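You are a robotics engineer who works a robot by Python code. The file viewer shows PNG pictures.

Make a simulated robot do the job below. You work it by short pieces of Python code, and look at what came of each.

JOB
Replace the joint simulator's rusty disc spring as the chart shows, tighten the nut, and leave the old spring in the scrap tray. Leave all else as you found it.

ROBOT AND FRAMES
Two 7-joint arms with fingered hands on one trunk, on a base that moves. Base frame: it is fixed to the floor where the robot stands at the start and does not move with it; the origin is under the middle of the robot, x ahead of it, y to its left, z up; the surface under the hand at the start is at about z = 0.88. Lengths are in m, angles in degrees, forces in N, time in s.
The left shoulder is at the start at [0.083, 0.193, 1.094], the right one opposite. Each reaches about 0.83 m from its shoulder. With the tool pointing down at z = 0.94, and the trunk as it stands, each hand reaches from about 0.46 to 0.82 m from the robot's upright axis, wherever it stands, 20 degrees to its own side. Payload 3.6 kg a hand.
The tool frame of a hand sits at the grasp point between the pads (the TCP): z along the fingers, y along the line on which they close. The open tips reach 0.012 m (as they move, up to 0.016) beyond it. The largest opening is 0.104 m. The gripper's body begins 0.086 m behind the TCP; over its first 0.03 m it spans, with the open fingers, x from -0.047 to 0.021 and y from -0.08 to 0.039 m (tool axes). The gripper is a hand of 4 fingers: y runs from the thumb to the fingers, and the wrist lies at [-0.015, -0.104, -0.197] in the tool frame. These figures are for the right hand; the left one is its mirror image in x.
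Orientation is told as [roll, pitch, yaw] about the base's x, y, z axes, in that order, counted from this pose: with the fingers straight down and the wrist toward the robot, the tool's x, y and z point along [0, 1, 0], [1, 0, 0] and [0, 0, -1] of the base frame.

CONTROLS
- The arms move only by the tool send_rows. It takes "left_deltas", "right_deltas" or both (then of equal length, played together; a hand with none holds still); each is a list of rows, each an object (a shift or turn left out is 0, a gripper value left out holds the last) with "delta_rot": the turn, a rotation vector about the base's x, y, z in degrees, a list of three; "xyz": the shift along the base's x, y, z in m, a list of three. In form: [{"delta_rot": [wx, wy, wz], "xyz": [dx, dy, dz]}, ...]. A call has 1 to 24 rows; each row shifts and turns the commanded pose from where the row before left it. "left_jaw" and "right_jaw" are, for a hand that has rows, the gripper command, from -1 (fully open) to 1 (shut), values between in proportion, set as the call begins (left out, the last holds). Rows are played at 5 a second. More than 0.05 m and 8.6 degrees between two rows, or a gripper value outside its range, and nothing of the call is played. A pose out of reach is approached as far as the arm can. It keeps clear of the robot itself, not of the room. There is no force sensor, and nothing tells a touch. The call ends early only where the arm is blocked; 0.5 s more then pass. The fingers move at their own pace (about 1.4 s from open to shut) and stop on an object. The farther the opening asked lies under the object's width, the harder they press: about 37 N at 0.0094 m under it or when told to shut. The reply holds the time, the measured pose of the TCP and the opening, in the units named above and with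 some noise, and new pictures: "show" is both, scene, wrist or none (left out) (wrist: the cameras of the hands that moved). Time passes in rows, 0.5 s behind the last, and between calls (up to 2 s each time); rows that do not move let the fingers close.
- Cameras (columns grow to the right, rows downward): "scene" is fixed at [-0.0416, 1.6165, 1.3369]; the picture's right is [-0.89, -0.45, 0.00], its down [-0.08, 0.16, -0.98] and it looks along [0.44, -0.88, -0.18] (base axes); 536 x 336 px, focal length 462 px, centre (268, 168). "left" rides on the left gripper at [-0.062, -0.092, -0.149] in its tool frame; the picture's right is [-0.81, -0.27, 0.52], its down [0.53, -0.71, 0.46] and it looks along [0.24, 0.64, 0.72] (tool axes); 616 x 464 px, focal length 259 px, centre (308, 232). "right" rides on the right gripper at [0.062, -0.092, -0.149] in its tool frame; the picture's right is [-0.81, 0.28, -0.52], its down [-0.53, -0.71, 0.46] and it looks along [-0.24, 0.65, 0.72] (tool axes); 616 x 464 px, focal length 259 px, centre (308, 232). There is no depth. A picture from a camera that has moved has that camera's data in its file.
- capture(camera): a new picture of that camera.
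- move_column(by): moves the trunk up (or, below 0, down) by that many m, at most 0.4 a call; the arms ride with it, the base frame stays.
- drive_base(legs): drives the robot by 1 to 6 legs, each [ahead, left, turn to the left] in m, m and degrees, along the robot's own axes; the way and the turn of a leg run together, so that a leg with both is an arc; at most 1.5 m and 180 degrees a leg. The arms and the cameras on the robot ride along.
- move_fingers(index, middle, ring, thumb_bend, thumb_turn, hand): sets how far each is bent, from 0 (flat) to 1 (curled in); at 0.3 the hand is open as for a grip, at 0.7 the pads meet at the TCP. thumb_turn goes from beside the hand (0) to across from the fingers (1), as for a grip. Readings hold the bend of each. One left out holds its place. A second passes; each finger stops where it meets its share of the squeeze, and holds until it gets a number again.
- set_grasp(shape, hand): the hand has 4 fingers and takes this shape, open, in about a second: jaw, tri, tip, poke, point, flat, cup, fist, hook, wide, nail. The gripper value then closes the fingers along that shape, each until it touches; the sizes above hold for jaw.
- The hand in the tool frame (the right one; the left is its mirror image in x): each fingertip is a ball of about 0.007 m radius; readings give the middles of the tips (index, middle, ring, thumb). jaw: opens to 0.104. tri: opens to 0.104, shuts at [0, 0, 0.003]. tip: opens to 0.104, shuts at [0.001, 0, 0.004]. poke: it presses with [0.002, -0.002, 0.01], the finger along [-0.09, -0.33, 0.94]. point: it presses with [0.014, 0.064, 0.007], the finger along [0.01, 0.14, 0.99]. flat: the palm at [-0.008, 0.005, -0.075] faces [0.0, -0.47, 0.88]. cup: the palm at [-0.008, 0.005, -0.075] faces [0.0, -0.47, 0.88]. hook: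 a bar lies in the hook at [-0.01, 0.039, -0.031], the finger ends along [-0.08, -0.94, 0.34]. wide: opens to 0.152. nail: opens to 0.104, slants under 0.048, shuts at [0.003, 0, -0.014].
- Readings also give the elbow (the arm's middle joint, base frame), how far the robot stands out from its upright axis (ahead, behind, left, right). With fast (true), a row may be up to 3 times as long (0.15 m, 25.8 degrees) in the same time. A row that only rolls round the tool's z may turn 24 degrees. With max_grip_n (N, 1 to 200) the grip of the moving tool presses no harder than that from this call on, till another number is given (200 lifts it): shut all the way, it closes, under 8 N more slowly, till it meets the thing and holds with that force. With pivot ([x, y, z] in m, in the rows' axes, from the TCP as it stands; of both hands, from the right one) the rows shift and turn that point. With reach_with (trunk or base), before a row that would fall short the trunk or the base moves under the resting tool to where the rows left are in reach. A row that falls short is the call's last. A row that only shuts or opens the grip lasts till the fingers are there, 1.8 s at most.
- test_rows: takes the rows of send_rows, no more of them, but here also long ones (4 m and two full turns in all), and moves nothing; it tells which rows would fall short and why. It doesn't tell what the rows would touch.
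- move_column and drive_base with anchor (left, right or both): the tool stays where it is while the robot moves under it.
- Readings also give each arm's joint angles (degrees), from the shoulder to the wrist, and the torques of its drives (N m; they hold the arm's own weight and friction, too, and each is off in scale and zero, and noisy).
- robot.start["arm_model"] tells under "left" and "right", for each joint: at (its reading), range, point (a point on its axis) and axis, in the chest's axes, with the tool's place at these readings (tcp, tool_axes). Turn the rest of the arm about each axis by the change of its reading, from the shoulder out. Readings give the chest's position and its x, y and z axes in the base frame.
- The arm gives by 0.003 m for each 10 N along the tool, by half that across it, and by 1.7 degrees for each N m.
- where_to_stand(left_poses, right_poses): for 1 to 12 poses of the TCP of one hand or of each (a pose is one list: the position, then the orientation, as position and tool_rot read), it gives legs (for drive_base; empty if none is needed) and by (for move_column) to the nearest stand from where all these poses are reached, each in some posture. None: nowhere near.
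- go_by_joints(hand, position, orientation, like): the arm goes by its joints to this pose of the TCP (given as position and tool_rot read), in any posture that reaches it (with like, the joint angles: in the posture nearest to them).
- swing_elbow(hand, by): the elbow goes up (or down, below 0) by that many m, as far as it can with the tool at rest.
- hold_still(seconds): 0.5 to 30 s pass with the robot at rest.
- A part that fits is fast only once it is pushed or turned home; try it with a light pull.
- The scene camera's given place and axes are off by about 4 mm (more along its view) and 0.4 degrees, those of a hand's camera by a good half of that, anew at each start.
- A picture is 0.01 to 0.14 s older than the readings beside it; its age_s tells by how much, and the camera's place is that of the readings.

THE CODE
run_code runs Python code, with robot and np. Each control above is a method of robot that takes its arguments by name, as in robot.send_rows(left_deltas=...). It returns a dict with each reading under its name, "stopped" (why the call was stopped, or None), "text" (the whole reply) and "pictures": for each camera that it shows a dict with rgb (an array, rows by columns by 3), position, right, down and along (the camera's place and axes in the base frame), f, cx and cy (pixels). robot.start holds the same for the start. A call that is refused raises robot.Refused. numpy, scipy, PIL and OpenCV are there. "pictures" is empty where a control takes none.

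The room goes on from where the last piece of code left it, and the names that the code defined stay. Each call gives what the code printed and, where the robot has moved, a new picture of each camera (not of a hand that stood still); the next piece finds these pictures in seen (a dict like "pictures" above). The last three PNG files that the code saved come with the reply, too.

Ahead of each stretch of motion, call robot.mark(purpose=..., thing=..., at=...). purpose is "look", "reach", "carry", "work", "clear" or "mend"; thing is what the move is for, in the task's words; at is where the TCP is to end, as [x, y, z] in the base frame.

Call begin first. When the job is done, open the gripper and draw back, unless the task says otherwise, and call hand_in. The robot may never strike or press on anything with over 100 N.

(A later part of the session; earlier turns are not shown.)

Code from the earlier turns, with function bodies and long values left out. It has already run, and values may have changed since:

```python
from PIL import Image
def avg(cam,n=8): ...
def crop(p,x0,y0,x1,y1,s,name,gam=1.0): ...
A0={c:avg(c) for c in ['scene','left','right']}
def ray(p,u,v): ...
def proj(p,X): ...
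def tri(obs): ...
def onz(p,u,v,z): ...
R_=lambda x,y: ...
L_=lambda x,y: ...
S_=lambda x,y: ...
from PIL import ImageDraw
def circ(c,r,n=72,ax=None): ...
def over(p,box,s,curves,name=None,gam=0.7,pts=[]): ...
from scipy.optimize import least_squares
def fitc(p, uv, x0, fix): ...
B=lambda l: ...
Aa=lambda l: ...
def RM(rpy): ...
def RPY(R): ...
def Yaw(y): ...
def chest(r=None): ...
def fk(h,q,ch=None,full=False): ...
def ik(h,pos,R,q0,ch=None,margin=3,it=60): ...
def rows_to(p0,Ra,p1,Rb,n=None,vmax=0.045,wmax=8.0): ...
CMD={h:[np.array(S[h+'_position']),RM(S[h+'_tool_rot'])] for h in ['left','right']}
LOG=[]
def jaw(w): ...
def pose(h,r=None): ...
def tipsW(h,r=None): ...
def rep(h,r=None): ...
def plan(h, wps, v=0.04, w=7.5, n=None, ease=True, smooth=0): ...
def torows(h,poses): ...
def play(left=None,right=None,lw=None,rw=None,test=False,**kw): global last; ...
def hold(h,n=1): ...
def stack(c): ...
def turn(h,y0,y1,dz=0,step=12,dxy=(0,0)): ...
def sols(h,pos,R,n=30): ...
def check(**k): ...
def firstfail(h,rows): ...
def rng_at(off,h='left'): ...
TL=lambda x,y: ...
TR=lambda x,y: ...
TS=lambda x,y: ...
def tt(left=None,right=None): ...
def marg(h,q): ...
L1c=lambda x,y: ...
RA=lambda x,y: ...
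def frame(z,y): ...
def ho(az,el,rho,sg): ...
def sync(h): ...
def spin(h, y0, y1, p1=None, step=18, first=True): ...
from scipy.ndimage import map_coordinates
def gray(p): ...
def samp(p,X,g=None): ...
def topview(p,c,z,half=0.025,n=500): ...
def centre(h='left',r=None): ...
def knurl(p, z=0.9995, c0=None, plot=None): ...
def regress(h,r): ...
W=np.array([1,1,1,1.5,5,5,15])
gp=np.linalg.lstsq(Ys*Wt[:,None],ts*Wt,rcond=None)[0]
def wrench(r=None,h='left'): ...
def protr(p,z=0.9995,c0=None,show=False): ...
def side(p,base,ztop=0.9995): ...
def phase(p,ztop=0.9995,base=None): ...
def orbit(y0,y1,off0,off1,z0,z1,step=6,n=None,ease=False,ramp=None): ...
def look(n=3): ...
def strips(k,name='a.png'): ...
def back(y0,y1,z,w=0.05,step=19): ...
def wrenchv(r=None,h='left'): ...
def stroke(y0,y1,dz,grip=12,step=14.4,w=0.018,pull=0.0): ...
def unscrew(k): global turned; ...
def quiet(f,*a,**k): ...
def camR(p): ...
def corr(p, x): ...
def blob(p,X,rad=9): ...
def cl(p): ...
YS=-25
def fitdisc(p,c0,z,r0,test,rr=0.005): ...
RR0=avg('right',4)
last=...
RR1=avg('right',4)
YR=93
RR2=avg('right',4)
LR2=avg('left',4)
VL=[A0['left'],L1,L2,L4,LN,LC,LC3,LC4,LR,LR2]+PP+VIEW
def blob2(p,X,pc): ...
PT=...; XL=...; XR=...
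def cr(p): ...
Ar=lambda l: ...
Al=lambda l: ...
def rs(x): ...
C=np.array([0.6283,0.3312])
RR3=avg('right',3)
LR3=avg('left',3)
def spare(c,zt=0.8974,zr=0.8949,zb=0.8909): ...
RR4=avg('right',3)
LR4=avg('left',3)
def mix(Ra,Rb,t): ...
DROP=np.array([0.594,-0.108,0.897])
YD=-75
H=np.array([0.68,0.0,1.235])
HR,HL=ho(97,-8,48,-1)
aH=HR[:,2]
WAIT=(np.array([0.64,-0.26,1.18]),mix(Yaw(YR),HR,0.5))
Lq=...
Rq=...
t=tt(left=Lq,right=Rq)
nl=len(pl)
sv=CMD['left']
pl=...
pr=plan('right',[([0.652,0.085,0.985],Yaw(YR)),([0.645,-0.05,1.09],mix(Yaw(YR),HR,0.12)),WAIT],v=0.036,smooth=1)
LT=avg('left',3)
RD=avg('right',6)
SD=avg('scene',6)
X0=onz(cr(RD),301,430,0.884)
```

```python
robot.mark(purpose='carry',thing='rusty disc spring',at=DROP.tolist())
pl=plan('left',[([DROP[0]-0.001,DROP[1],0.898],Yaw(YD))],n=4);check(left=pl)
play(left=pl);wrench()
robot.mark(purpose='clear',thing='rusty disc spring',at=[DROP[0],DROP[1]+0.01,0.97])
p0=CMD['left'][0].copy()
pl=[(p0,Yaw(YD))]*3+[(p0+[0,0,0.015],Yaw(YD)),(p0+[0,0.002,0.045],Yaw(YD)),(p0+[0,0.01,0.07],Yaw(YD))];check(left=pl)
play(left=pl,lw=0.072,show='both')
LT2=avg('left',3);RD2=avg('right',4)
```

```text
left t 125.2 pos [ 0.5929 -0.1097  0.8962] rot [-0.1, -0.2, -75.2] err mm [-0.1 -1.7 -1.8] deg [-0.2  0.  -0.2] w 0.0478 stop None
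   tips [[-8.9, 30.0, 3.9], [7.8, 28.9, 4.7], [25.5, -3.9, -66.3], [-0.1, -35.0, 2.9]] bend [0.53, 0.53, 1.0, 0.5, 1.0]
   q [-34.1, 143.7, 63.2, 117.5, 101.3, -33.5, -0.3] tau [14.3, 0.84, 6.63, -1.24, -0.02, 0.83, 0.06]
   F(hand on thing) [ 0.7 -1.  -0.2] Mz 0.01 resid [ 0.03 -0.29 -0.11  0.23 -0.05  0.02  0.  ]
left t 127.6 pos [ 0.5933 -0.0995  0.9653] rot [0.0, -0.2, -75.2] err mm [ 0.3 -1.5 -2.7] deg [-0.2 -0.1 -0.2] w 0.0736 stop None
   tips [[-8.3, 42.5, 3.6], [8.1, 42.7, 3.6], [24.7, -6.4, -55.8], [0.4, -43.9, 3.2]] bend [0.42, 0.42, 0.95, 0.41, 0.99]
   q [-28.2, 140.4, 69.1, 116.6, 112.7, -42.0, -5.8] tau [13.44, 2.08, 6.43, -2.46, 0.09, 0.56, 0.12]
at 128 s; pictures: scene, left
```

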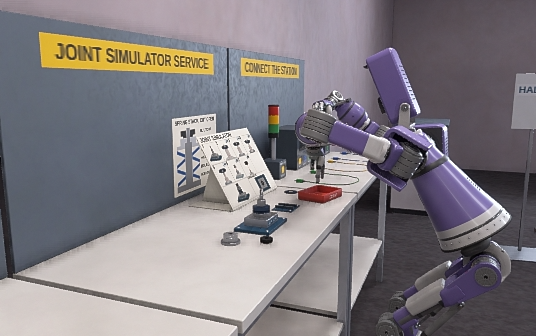

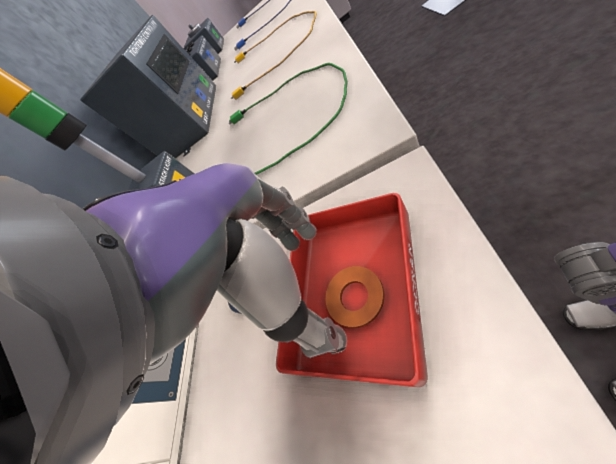

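```python
Ad=lambda l:[(cr(RD),270+x/18,400+y/18) for x,y in l]
hole=Ad([(398,470),(440,370),(530,322),(640,360),(725,460),(745,560),(700,650),(600,682),(500,645),(425,560)])
rimt=Ad([(280,300),(380,205),(510,175),(640,205),(780,315),(880,470),(903,600)])
rimb=Ad([(215,540),(265,700),(380,840),(520,922),(650,928),(790,860)])
def rs(x):
    o=[]
    for L_,z,r in ((hole,x[2]+0.0065,0.0142),(rimt,x[2]+0.004,0.0293),(rimb,x[2],0.0293)):
        o+=[np.linalg.norm(onz(p,u,v,z)[:2]-x[:2])-r for p,u,v in L_]
    return np.array(o+[(x[2]-0.879)*0.5])*1000
s=least_squares(rs,[0.735,-0.153,0.879],x_scale=0.001);print(s.x,s.fun.std())
print('chart corner',onz(cr(RD),366,457,0.88),onz(cr(RD),320,345,0.88))
D2=s.x[:2].copy();YN=40
RN=Yaw(YN);PN=np.r_[D2,0]-RN[:,1]*0.0217
robot.mark(purpose='mend',thing='new disc spring',at=[PN[0],PN[1],0.88])
last=robot.set_grasp(shape='nail',hand='right');rep('right')
pl=plan('left',[([0.60,-0.03,1.0],Yaw(-65)),([0.62,0.07,1.02],Yaw(-50))],v=0.03,smooth=1)
pr=plan('right',[([0.69,-0.21,1.08],Yaw(YN+12)),([PN[0],PN[1],0.97],Yaw(YN)),([PN[0],PN[1],0.915],Yaw(YN))],v=0.032,smooth=1)
print(len(pl),len(pr));check(left=pl,right=pr)
play(left=pl,right=pr,rw=0.026,show='both');print(last['right_elbow'])
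RE=avg('right',4);LE=avg('left',4)
over(cr(RE),(225,190,385,350),7,spare(D2,0.8855,0.883,0.879),'a.png',0.6,pts=tipsW('right'))
u,v=proj(cl(LE),[PN[0],PN[1],0.915]).astype(int);print(u,v)
over(cl(LE),(max(u-50,0),max(v-50,0),u+50,v+50),11,spare(D2,0.8855,0.883,0.879),'b.png',0.6,pts=tipsW('right'))
```

```text
[ 0.7365 -0.1503  0.8785] 0.5213654053022927
chart corner [ 0.8286 -0.1902  0.88  ] [0.8158 0.0346 0.88  ]
right t 128.5 pos [ 0.6404 -0.2582  1.1801] rot [24.6, -34.6, 69.0] err mm [0.4 1.8 0.1] deg [ 0.  -0.   0.1] w 0.0964 stop None
   tips [[0.4, 55.7, 3.2], [-9.7, -3.0, -44.4], [-24.8, -7.8, -54.5], [0.5, -59.0, 2.8]] bend [0.32, 0.92, 0.95, 0.34, 0.98]
   q [117.3, 52.1, -46.1, 80.7, 141.3, -81.2, -26.1] tau [14.18, 0.48, 6.75, 1.6, 0.74, 0.63, 0.03]
8 14
left t 131.9 pos [0.6197 0.0691 1.0183] rot [-0.2, 0.1, -50.4] err mm [-0.3 -0.9 -1.7] deg [-0.1  0.2 -0.4] w 0.0736 stop None
   tips [[-8.3, 42.5, 3.6], [8.1, 42.7, 3.6], [24.7, -6.4, -55.8], [0.4, -43.9, 3.2]] bend [0.42, 0.42, 0.95, 0.41, 0.99]
   q [-15.9, 115.6, 64.5, 117.1, 111.3, -56.7, -1.0] tau [10.46, 5.55, 6.65, -2.17, 0.06, 0.66, 0.09]
right t 131.9 pos [ 0.72   -0.1633  0.9133] rot [0.0, 0.2, 40.2] err mm [ 0.2  0.9 -1.7] deg [-0.1  0.2  0.2] w 0.0255 stop None
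   tips [[1.9, 19.4, -13.9], [-9.0, -3.3, -46.5], [-24.8, -7.8, -54.5], [2.4, -21.2, -14.7]] bend [0.71, 0.93, 0.95, 0.5, 1.0]
   q [117.6, 40.8, -79.8, 102.4, 73.6, -63.0, 23.1] tau [15.51, 0.34, 8.8, 1.42, -0.09, 0.63, 0.05]
[0.4857, -0.4784, 1.0764]
336 145
at 132 s; pictures: scene, right, left, a.png, b.png
```

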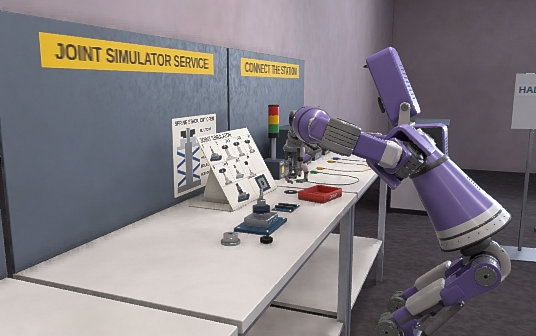

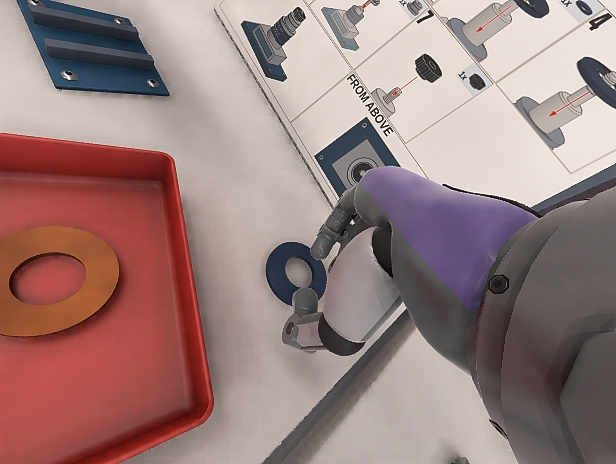

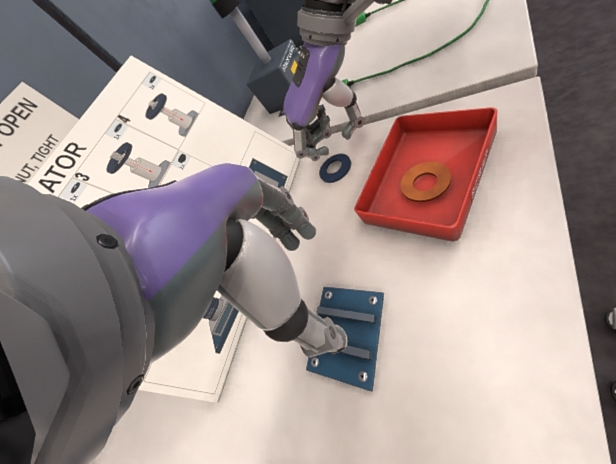

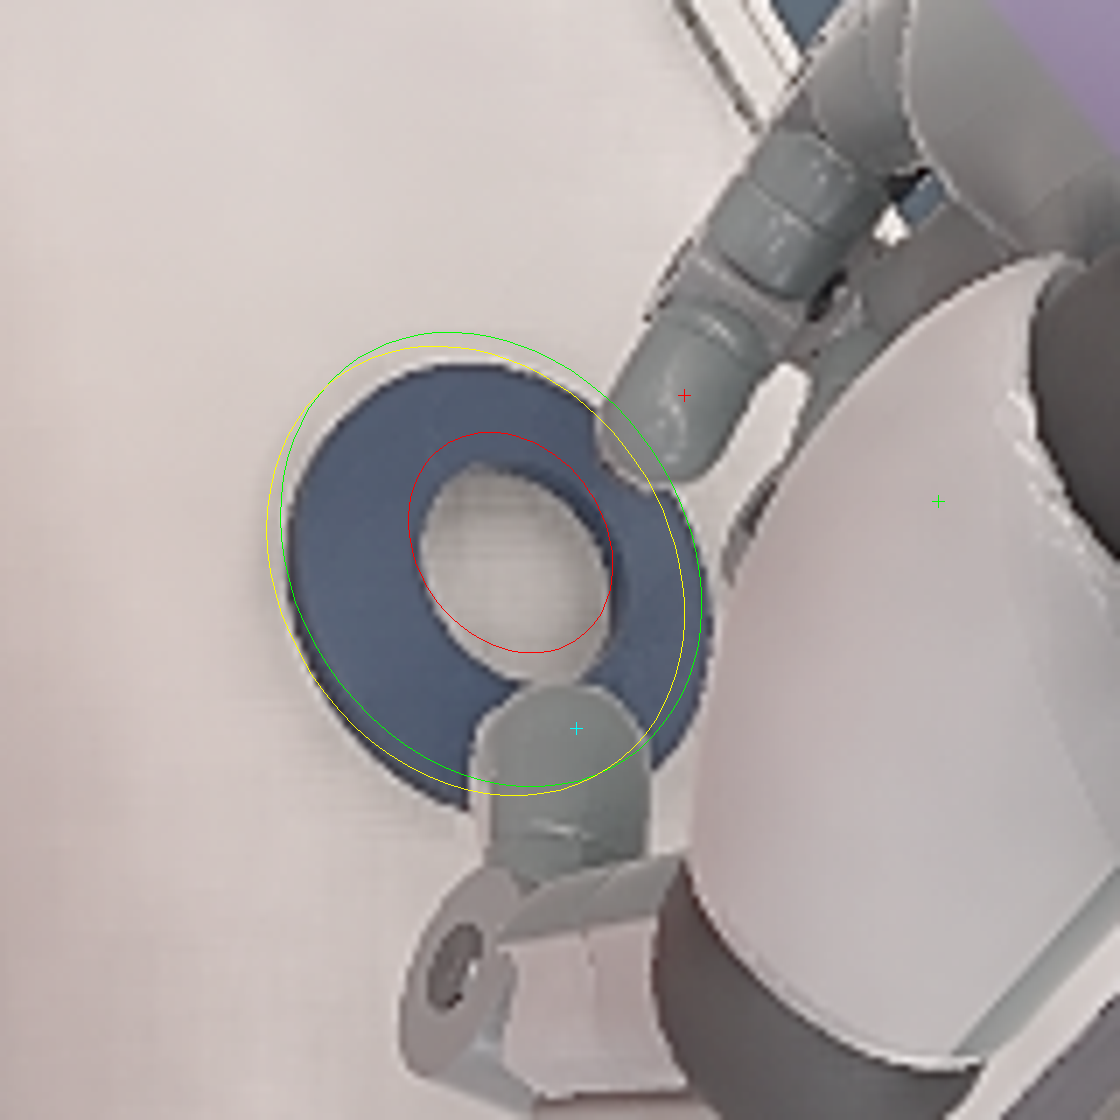

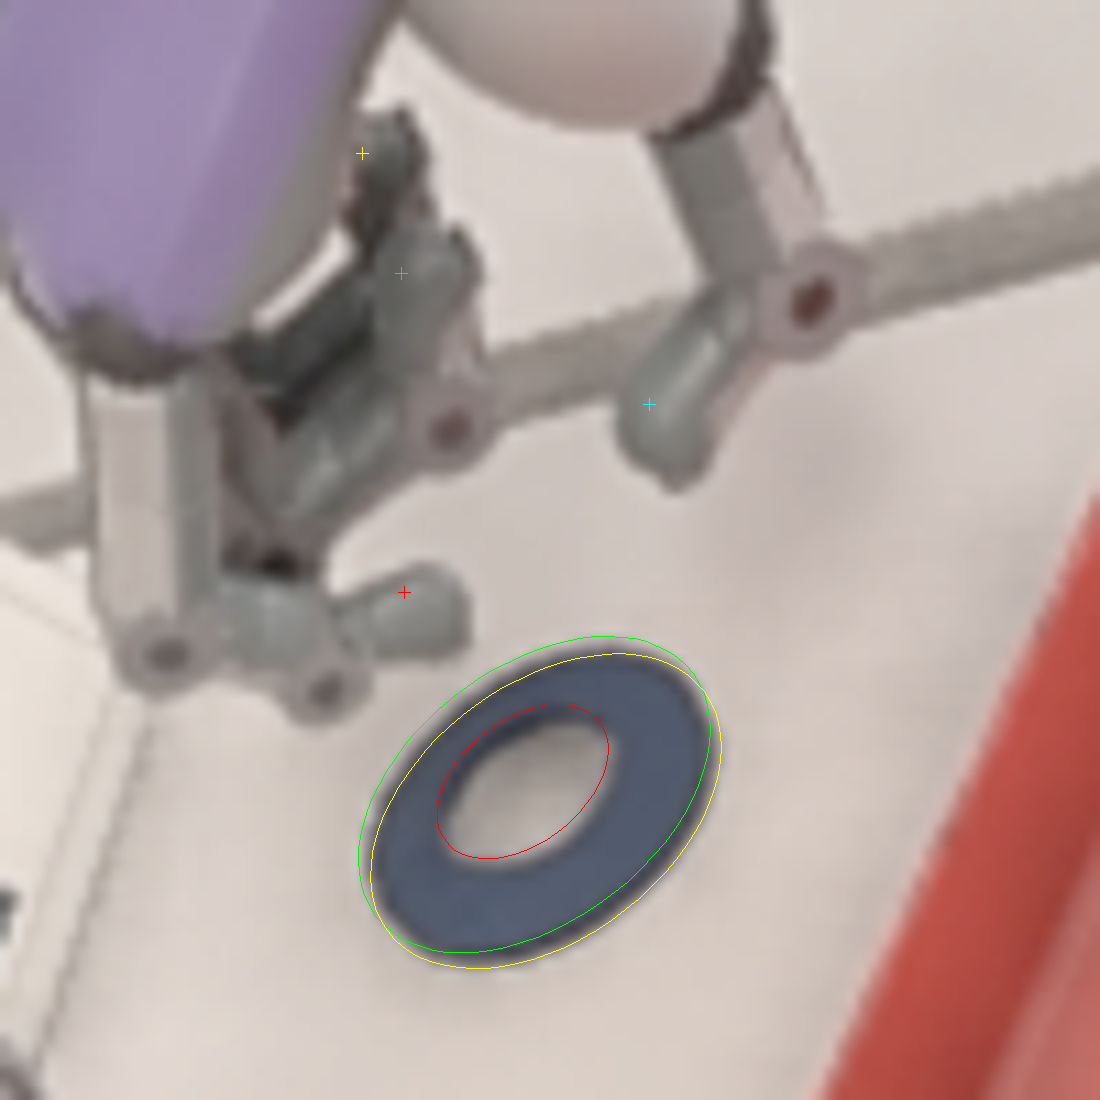

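```python
pR_,RR_=pose('right')
def intool(p,u,v,x,pr=None):
    P0,R_=pr or (pR_,RR_);o,d=ray(p,u,v);o=R_.T@(o-P0);d=R_.T@d;return o+d*(x-o[0])/d[0]
E=lambda x,y:(cl(LE),286+x/11,95+y/11)
for nm,xy,x in [('idx nail',(466,652),0.006),('idx front',(470,610),0.002),('idx pad',(430,563),0.002),('DIP',(322,692),0.011),('PIP',(168,655),0.011),('DIP low',(325,727),0.008),('th nail',(680,492),0.008),('th front',(615,410),0.002),('th IP',(812,298),0.012)]:
    print(nm,np.round(intool(*E(*xy),x)*1000,1))
# side rectified view of the right fingers
yy=np.arange(0.075,-0.06,-0.00012);zz=np.arange(-0.06,0.045,0.00012)
X=pR_+0.006*RR_[:,0]+yy[None,:,None]*RR_[:,1]+zz[:,None,None]*RR_[:,2]
def rect(p,X):
    uv=proj(p,X.reshape(-1,3));im=np.stack([map_coordinates(p['rgb'][...,k].astype(float),[uv[:,1]-0.5,uv[:,0]-0.5],order=3,mode='nearest').reshape(X.shape[:2]) for k in range(3)],-1)
    return (255*(np.clip(im,0,255)/255)**0.7).astype(np.uint8)
im=Image.fromarray(rect(cl(LE),X));d=ImageDraw.Draw(im)
for y in np.arange(-0.05,0.071,0.01): u=(0.075-y)/0.00012;d.line([(u,0),(u,15)],fill='red');d.text((u,15),'%d'%round(y*1000),fill='red')
for z in np.arange(-0.05,0.041,0.01): v=(z+0.06)/0.00012;d.line([(0,v),(15,v)],fill='red');d.text((18,v),'%d'%round(z*1000),fill='red')
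im.save('a.png')
SE=avg('scene',6);crop(SE,275,155,320,200,24,'b.png',0.6)
Ae=lambda l:[(cr(RE),225+x/7,190+y/7) for x,y in l];Be=lambda l:[E(x,y) for x,y in l]
hole=Ae([(420,545),(435,485),(485,463),(550,485),(605,540),(620,600),(595,665),(480,668),(435,610)])+Be([(440,810),(470,750),(540,707),(590,712),(612,760),(580,825),(510,868),(460,860)])
rimt=Ae([(330,425),(400,375),(480,363),(560,385),(700,550),(714,630)])+Be([(420,765),(520,680),(620,652),(690,680)])
rimb=Ae([(285,560),(305,660),(370,750),(450,802)])+Be([(375,910),(450,965),(560,945),(670,860),(718,770)])
s=least_squares(rs,[0.735,-0.153,0.879],x_scale=0.001);print(s.x,s.fun.std(),np.round(s.fun,1))
```

```text
idx nail [ 6.  17.  -2.6]
idx front [ 2.  13.4 -5. ]
idx pad [  2.   14.3 -15.4]
DIP [ 11.   35.9 -15.5]
PIP [ 11.   49.1 -35.2]
DIP low [ 8.  38.6 -8.2]
th nail [  8.  -18.5  -4.3]
th front [  2.  -17.  -17.1]
th IP [ 12.  -44.3 -19.7]
[ 0.7394 -0.1532  0.8741] 1.2293436565137845 [ 0.   0.9  0.1 -1.2 -0.4  0.1  0.7  0.9  0.1  0.3  1.3  1.8  1.2  0.4  0.7  1.1  0.4  0.3  0.   0.2  0.7  1.1  1.2 -4.  -3.  -1.1 -0.2 -0.4 -0.2
 -0.4 -0.4  0.7 -0.9 -1.9 -1.8 -0.3 -2.5]
at 132 s; pictures: a.png, b.png
```

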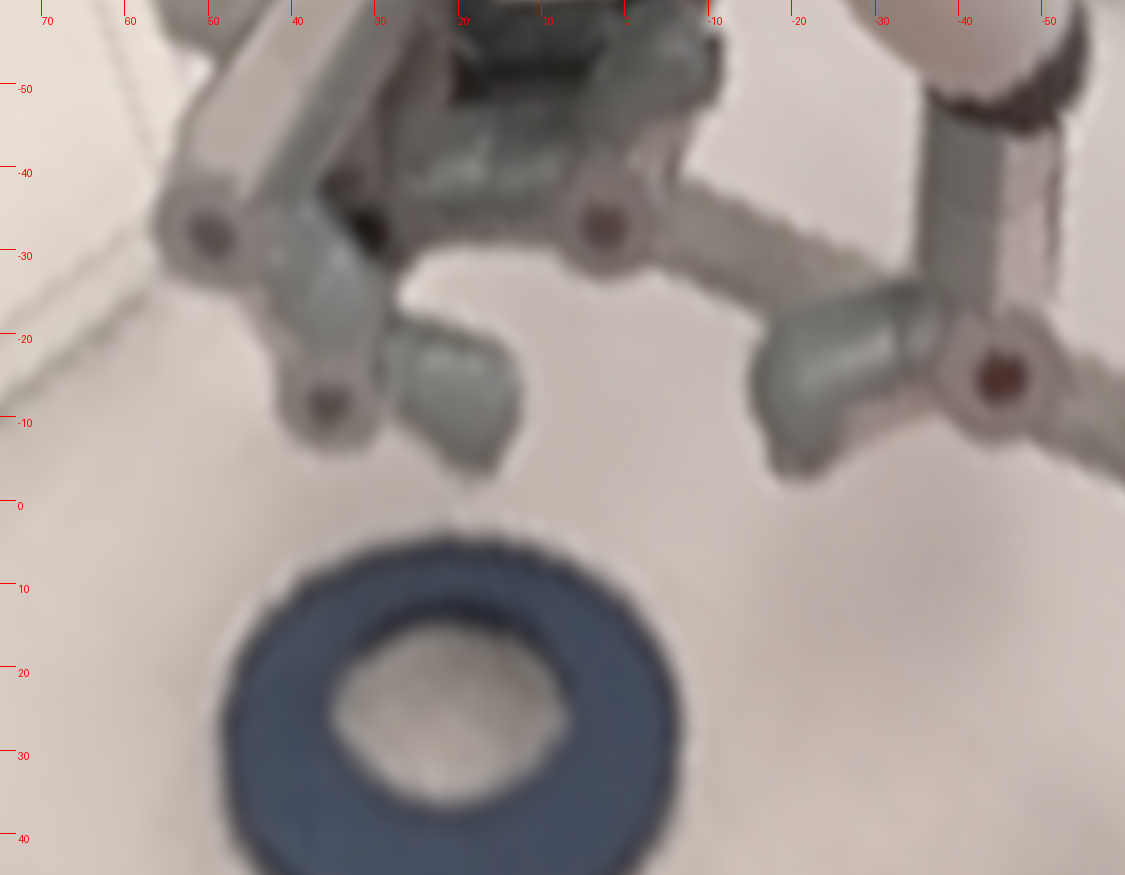

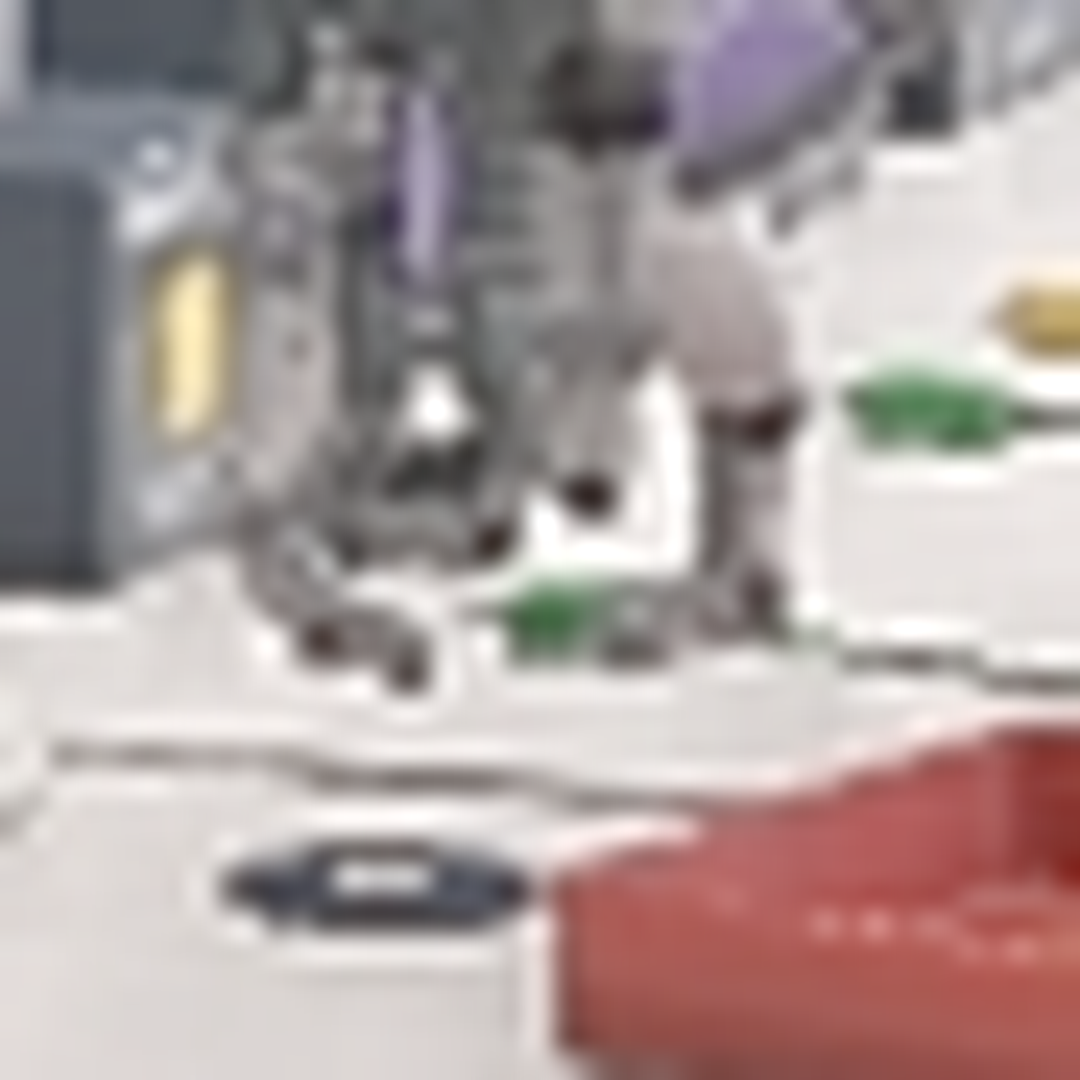

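```python
def readat(t): return [r for r in LOG if abs(r['clock']-t)<0.05][-1]
VL=VL+[LR3,LR4,LE];VR=[A0['right'],RR0,RR1,RR2,RR3,RR4,RE,RD]
r3=readat(116.6);tw=tipsW('right',r3);twl=tipsW('left',readat(115.1))
extra=[(1,RR3,tw[0],np.array([215+573/6,200+188/6])),(1,RR3,tw[1],np.array([215+675/6,200+254/6])),(0,LR2,twl[0],np.array([240+466/7,205+171/7])),(0,LR2,twl[1],np.array([240+353/7,205+244/7]))]
for it in range(2):
    obs=[]
    for h,V,xc in ((0,VL,XL),(1,VR,XR)):
        for p in V:
            for k,X in enumerate(PT):
                b=blob2(p,X,corr(p,xc))
                if b is not None and np.linalg.norm(b-proj(corr(p,xc),X))<8: obs.append((h,p,k,b))
    def resB(x):
        X=x[12:].reshape(-1,3)
        return np.concatenate([proj(corr(p,x[6*h:6*h+6]),X[k])-b for h,p,k,b in obs]+[0.5*(proj(corr(p,x[6*h:6*h+6]),Xk)-b) for h,p,Xk,b in extra]+[x[:3]/0.004,x[3:6]/0.008,x[6:9]/0.004,x[9:12]/0.008,(X[:4,2]-X[:4,2].mean())/0.0003,(X[4:,2]-X[4:,2].mean())/0.0003])
    s=least_squares(resB,np.r_[XL,XR,PT.ravel()],loss='soft_l1',x_scale=0.001)
    XL2,XR2,PT2=s.x[:6],s.x[6:12],s.x[12:].reshape(-1,3)
r_=s.fun[:2*len(obs)].reshape(-1,2);print(XL2*1000,XR2*1000,PT2[:4].mean(0),PT2[4:].mean(0),s.fun[2*len(obs):2*len(obs)+8]*2)
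for nm,p in zip('A0 RR0 RR1 RR2 RR3 RR4 RE RD LR2 LR3 LR4 LE'.split(),VR+[LR2,LR3,LR4,LE]):
    print(nm,[(o[2],np.round(r_[i],1).tolist()) for i,o in enumerate(obs) if o[1] is p])
XL,XR,PT=XL2,XR2,PT2
Ae=lambda l:[(cr(RE),225+x/7,190+y/7) for x,y in l];Be=lambda l:[(cl(LE),286+x/11,95+y/11) for x,y in l]
sets={'R':(Ae([(420,545),(435,485),(485,463),(550,485),(605,540),(620,600),(595,665),(480,668),(435,610)]),Ae([(330,425),(400,375),(480,363),(560,385),(700,550),(714,630)]),Ae([(285,560),(305,660),(370,750),(450,802)])),
'L':(Be([(440,810),(470,750),(540,707),(590,712),(612,760),(580,825),(510,868),(460,860)]),Be([(420,765),(520,680),(620,652),(690,680)]),Be([(375,910),(450,965),(560,945),(670,860),(718,770)])),
'D':(Ad([(398,470),(440,370),(530,322),(640,360),(725,460),(745,560),(700,650),(600,682),(500,645),(425,560)]),Ad([(280,300),(380,205),(510,175),(640,205),(780,315),(880,470),(903,600)]),Ad([(215,540),(265,700),(380,840),(520,922),(650,928),(790,860)]))}
for k,(hole,rimt,rimb) in sets.items():
    s=least_squares(lambda x:rs(np.r_[x,0.8785]),[0.735,-0.153],x_scale=0.001);print(k,s.x,s.fun.std())
```

```text
[ 1.2735  1.9754 -3.1171 -2.7703 -0.8965  3.3403] [ 0.9044  0.6022 -2.4158  1.3763 -5.7032  0.9814] [0.6282 0.3315 0.8906] [0.6497 0.0924 0.882 ] [ 1.157  -1.3823  0.9995 -0.818   0.7168  0.723   1.9273  0.0938]
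A0 [(0, [0.6, 0.1]), (2, [-0.1, -0.0]), (3, [0.3, -0.1]), (6, [-0.2, 0.1]), (7, [-0.1, 0.2])]
RR0 [(2, [-0.3, -0.5]), (4, [-0.3, -0.6]), (5, [-0.5, -0.5]), (6, [-0.2, -0.6]), (7, [-0.7, -0.5])]
RR1 [(2, [0.3, 0.3]), (3, [0.6, 0.4]), (4, [0.4, 0.0]), (5, [0.4, -0.2]), (6, [0.7, 0.0]), (7, [0.4, 0.0])]
RR2 [(3, [-0.8, 0.3]), (4, [-1.4, 0.3]), (6, [-1.9, 0.2]), (7, [-1.5, 0.4])]
RR3 [(3, [0.4, -0.6]), (6, [0.9, -1.9]), (7, [0.4, -1.2])]
RR4 [(3, [0.3, 0.9]), (4, [0.2, 0.6]), (5, [0.2, 0.0]), (6, [0.3, 0.3]), (7, [0.2, 0.9])]
RE [(5, [-0.8, 0.3]), (6, [-0.3, 0.6])]
RD []
LR2 [(0, [0.4, 0.3]), (2, [0.3, 0.2]), (3, [0.5, 0.3]), (4, [-0.1, 0.5]), (7, [0.3, 0.2])]
LR3 [(0, [-0.3, -0.7]), (2, [-0.1, -0.4]), (3, [-0.2, -0.5]), (7, [-0.3, -0.5])]
LR4 [(0, [0.8, -0.3]), (2, [0.9, -0.1]), (3, [0.9, -0.0]), (4, [0.8, 0.2]), (7, [1.1, -0.0])]
LE [(5, [-0.4, -0.3]), (6, [-0.5, -0.5]), (7, [-0.6, -0.5])]
R [ 0.7385 -0.1536] 0.5714208037707543
L [ 0.7363 -0.1499] 1.5679173109917997
D [ 0.7377 -0.1501] 0.5068448950810039
at 132 s; pictures: none, as the robot has not moved
```

```python
D2=np.array([0.738,-0.152])
PN=np.r_[D2,0]+RN[:,1]*0.0226-RN[:,0]*0.002
pr=plan('right',[([PN[0],PN[1],0.903],Yaw(YN)),([PN[0],PN[1],0.889],Yaw(YN))],n=6,smooth=1);check(right=pr)
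robot.mark(purpose='mend',thing='new disc spring',at=[PN[0],PN[1],0.876])
play(right=pr,rw=0.020,show='both')
RF=avg('right',4);LF=avg('left',4);pR_,RR_=pose('right')
over(cr(RF),(225,210,385,370),7,spare(D2,0.885,0.8825,0.8785),'a.png',0.6,pts=tipsW('right'))
yy=np.arange(0.065,-0.07,-0.00012);zz=np.arange(-0.05,0.045,0.00012)
def sideview(name,p,x=0.002):
    P0,R_=pose('right');X=P0+x*R_[:,0]+yy[None,:,None]*R_[:,1]+zz[:,None,None]*R_[:,2]
    im=Image.fromarray(rect(p,X));d=ImageDraw.Draw(im)
    for y in np.arange(-0.06,0.061,0.01): u=(yy[0]-y)/0.00012;d.line([(u,0),(u,15)],fill='red');d.text((u,15),'%d'%round(y*1000),fill='red')
    for z in np.arange(-0.04,0.041,0.01): v=(z-zz[0])/0.00012;d.line([(0,v),(15,v)],fill='red');d.text((18,v),'%d'%round(z*1000),fill='red')
    im.save(name)
sideview('b.png',cl(LF))
```

```text
right t 133.4 pos [ 0.7547 -0.1403  0.8894] rot [0.0, 0.2, 39.7] err mm [-1.9 -1.3  0.4] deg [-0.1  0.2 -0.3] w 0.0197 stop None
   tips [[3.0, 17.1, -12.3], [-9.3, -3.9, -47.7], [-24.8, -7.8, -54.5], [2.3, -17.7, -14.6]] bend [0.72, 0.93, 0.95, 0.5, 1.0]
   q [117.0, 33.5, -82.2, 91.6, 72.9, -59.7, 20.6] tau [16.86, 0.33, 8.83, 1.6, -0.14, 0.65, 0.08]
at 133 s; pictures: scene, right, a.png, b.png
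```

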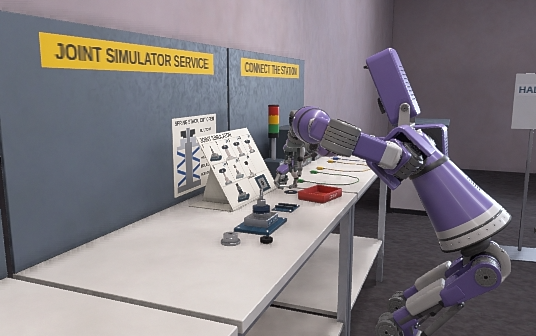

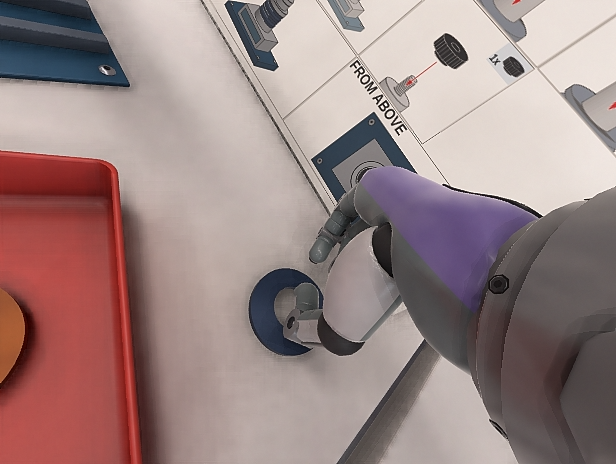

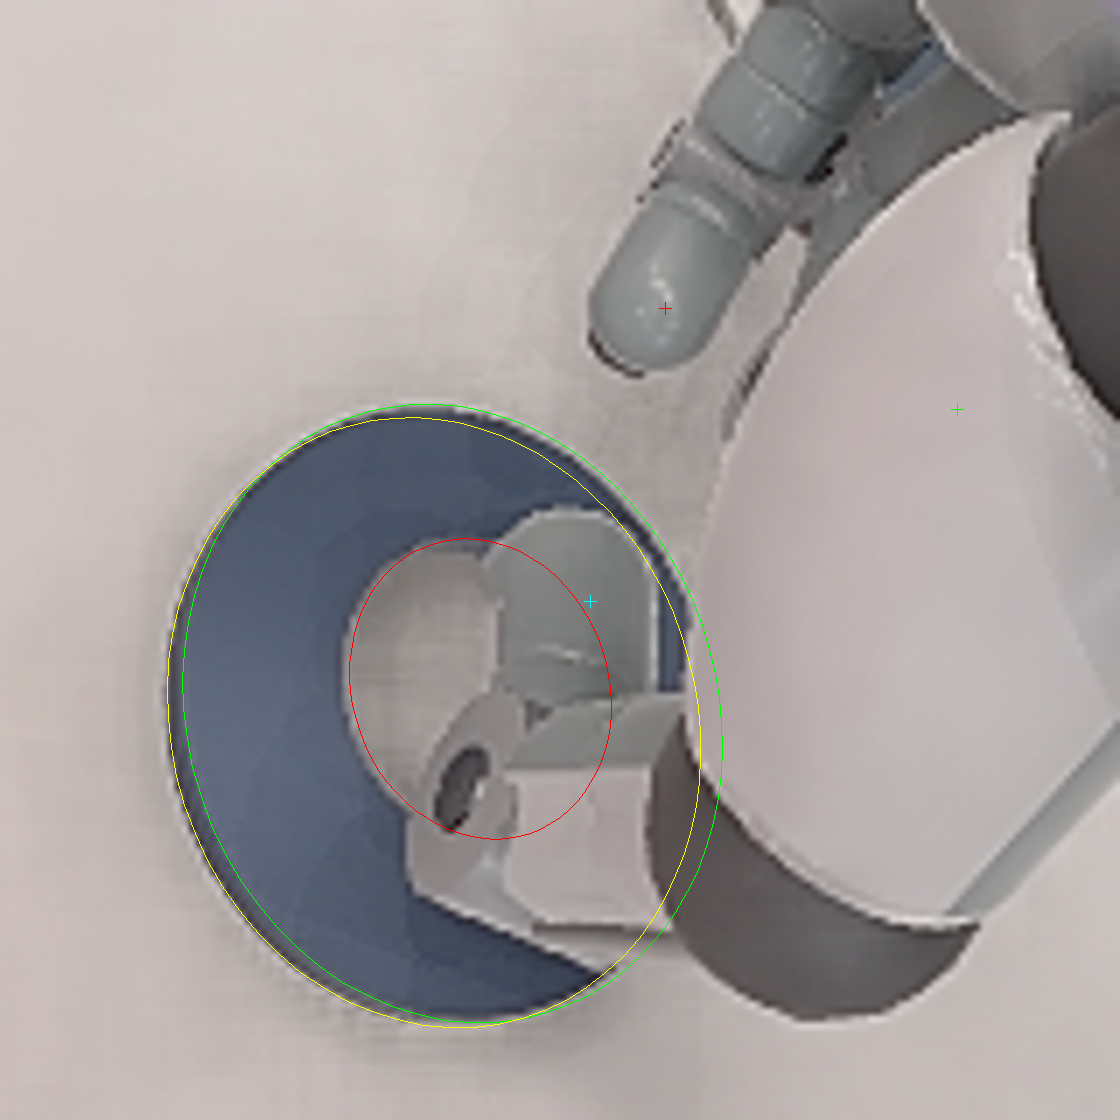

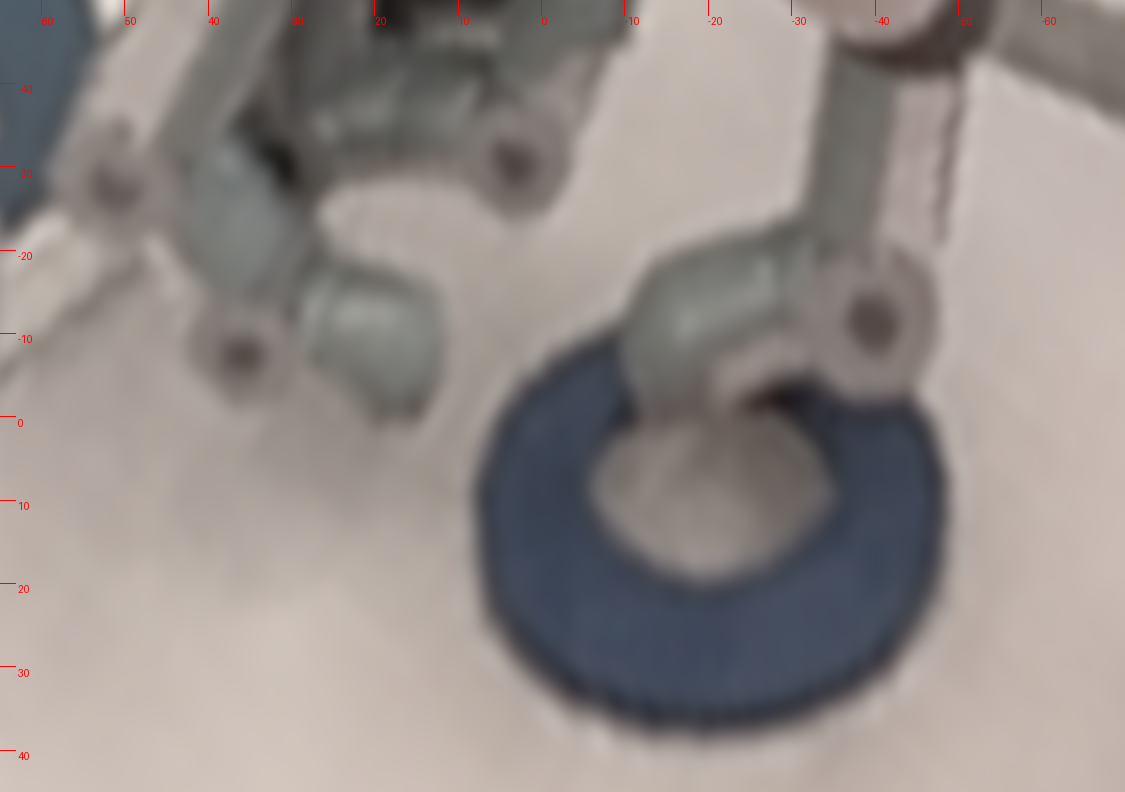

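```python
def dwrench(r1,r0,h='right'):
    Y1,J=regress(h,r1);Y0,_=regress(h,r0);d=np.array(r1[h+'_joint torques'])-np.array(r0[h+'_joint torques'])-(Y1-Y0)@gp
    x=np.linalg.lstsq(J[:,:3]*W[:,None],d*W,rcond=None)[0];print('   dF',np.round(x,1));return x
ref=last
p0=CMD['right'][0].copy()
pr=[(np.r_[p0[:2]-[0.0004,0.0002],z],Yaw(YN)) for z in (0.883,0.878,0.875,0.8735)];check(right=pr)
play(right=pr);dwrench(last,ref);print(tipsW('right'))
RF=avg('right',3);LF=avg('left',3)
over(cr(RF),(225,210,385,370),7,spare(D2,0.885,0.8825,0.8785),'a.png',0.6,pts=tipsW('right'));sideview('b.png',cl(LF))
crop(avg('scene',4),275,165,320,200,24,'c.png',0.6)
```

```text
right t 134.5 pos [ 0.7537 -0.1396  0.8751] rot [0.0, 0.1, 39.7] err mm [-2.5 -0.4  1.6] deg [-0.1  0.1 -0.3] w 0.0199 stop None
   tips [[2.8, 18.4, -12.5], [-9.3, -3.9, -47.7], [-24.8, -7.8, -54.5], [1.7, -17.4, -14.9]] bend [0.72, 0.93, 0.95, 0.5, 1.0]
   q [115.5, 33.4, -82.5, 91.5, 71.5, -58.4, 20.7] tau [14.46, -0.68, 7.27, 1.08, -0.03, 0.42, -0.03]
   dF [ 1.4  1.1 -5.2]
[[ 0.7661 -0.1257  0.8876]
 [ 0.7567 -0.1492  0.9228]
 [ 0.7636 -0.1636  0.9296]
 [ 0.7392 -0.1494  0.89  ]]
at 135 s; pictures: scene, right, a.png, b.png, c.png
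```

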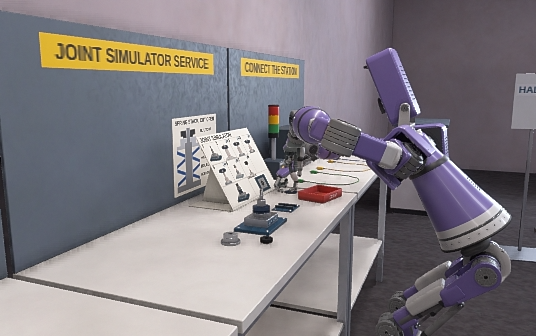

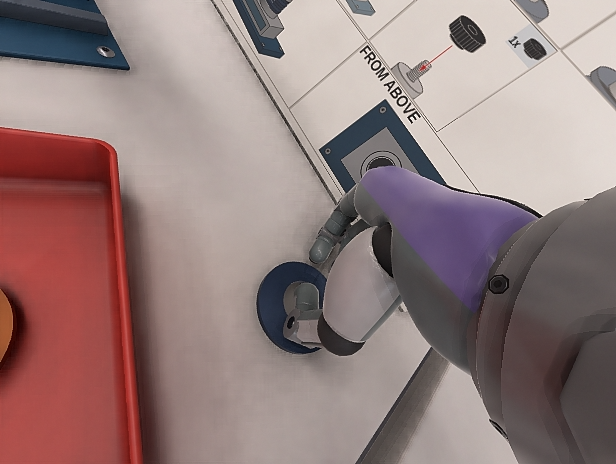

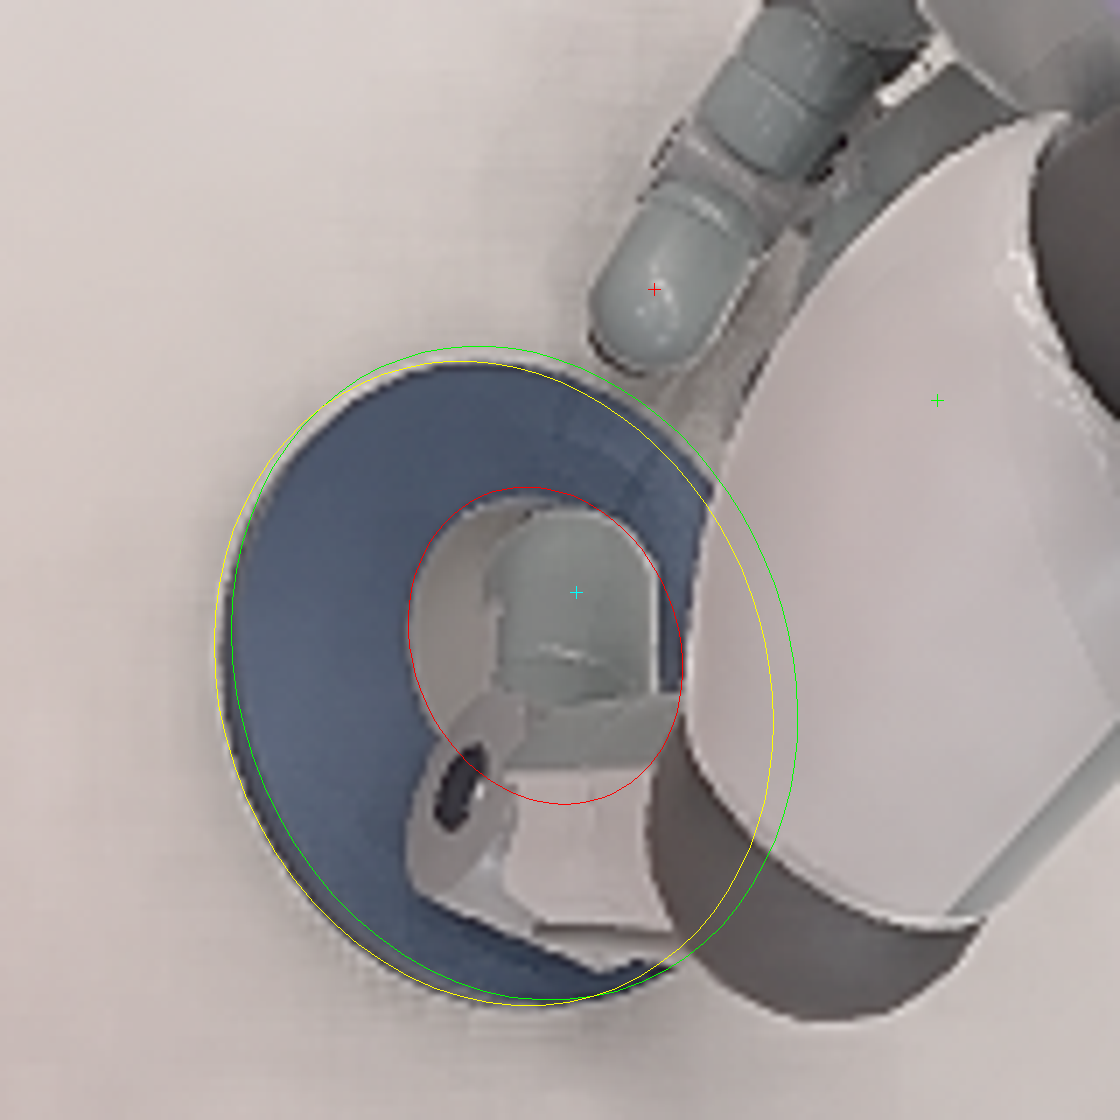

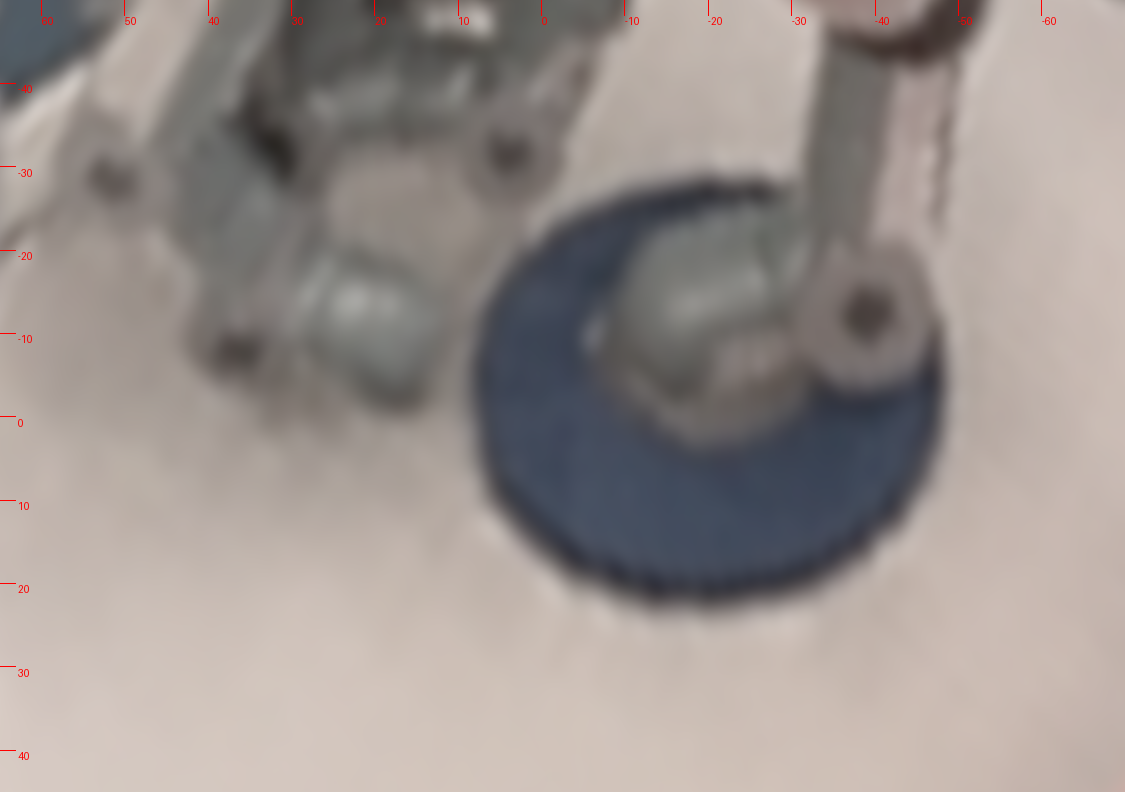

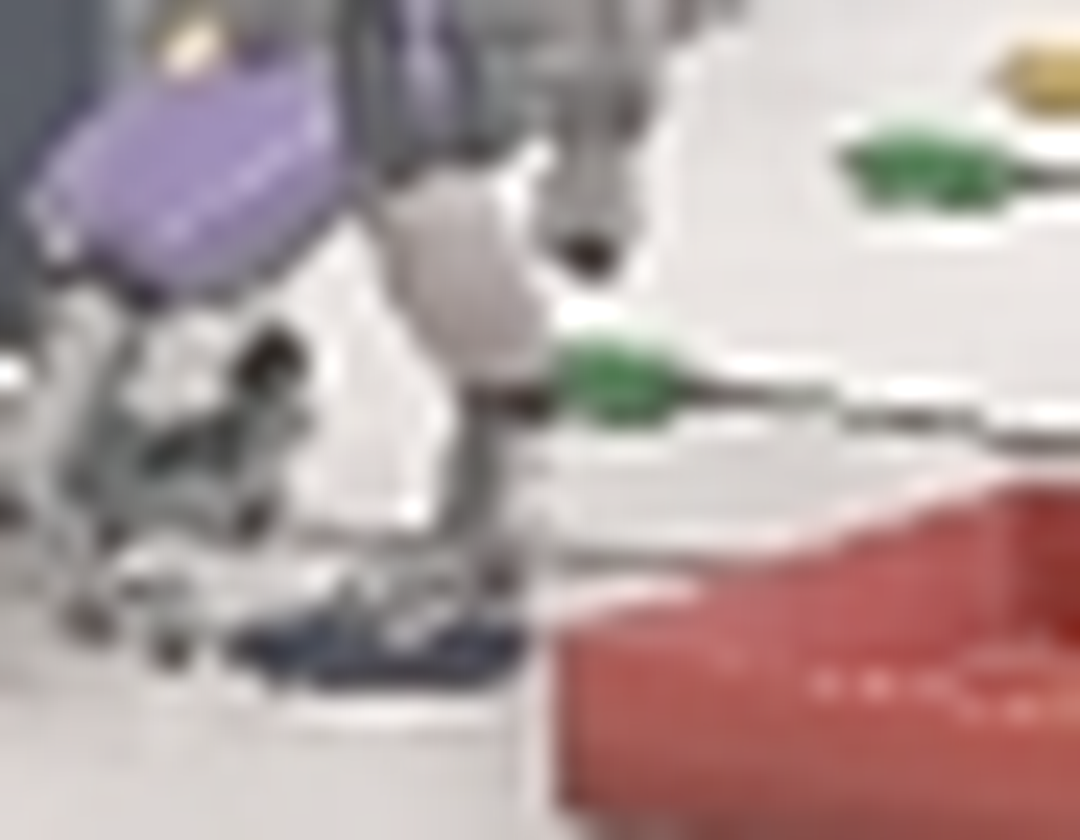

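```python
play(right=hold('right'),rw=0.0,max_grip_n=6);dwrench(last,ref)
RG0=avg('right',2)
p0=CMD['right'][0].copy()
pr=[(p0+[0,0,z],Yaw(YN)) for z in (0.006,0.014,0.022)];check(right=pr)
play(right=pr);dwrench(last,ref)
RG=avg('right',3);LG=avg('left',3)
Image.fromarray(np.hstack([np.array(over(q,(235,220,365,370),6,[],None,0.6)) for q in (RG0,RG)])).save('a.png');sideview('b.png',cl(LG))
crop(avg('scene',4),275,160,320,200,24,'c.png',0.6)
```

```text
right t 135.8 pos [ 0.7538 -0.1391  0.8746] rot [0.0, 0.1, 39.7] err mm [-2.4  0.1  1.1] deg [-0.1  0.1 -0.3] w 0.0105 stop None
   tips [[2.5, 11.9, -14.2], [-9.0, -4.4, -52.0], [-25.7, -7.6, -60.0], [3.1, -14.1, -14.8]] bend [0.74, 0.96, 0.98, 0.5, 1.0]
   q [115.5, 33.4, -82.5, 91.4, 71.5, -58.4, 20.7] tau [15.63, 0.26, 7.49, 1.68, 0.04, 0.33, 0.04]
   dF [-0.5 -0.1 -2.4]
right t 136.9 pos [ 0.7553 -0.1388  0.8975] rot [0.0, 0.1, 39.7] err mm [-0.9  0.4  2. ] deg [-0.1  0.1 -0.3] w 0.0095 stop None
   tips [[3.4, 11.4, -13.4], [-9.2, -2.0, -57.8], [-26.0, -5.5, -65.5], [3.1, -14.1, -14.8]] bend [0.74, 1.0, 1.0, 0.5, 1.0]
   q [117.3, 33.2, -81.2, 91.3, 73.2, -60.6, 20.2] tau [17.57, -0.68, 9.04, 1.01, 0.0, 0.56, -0.01]
   dF [-0.3 -0.5  0.7]
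at 137 s; pictures: scene, right, a.png, b.png, c.png
```

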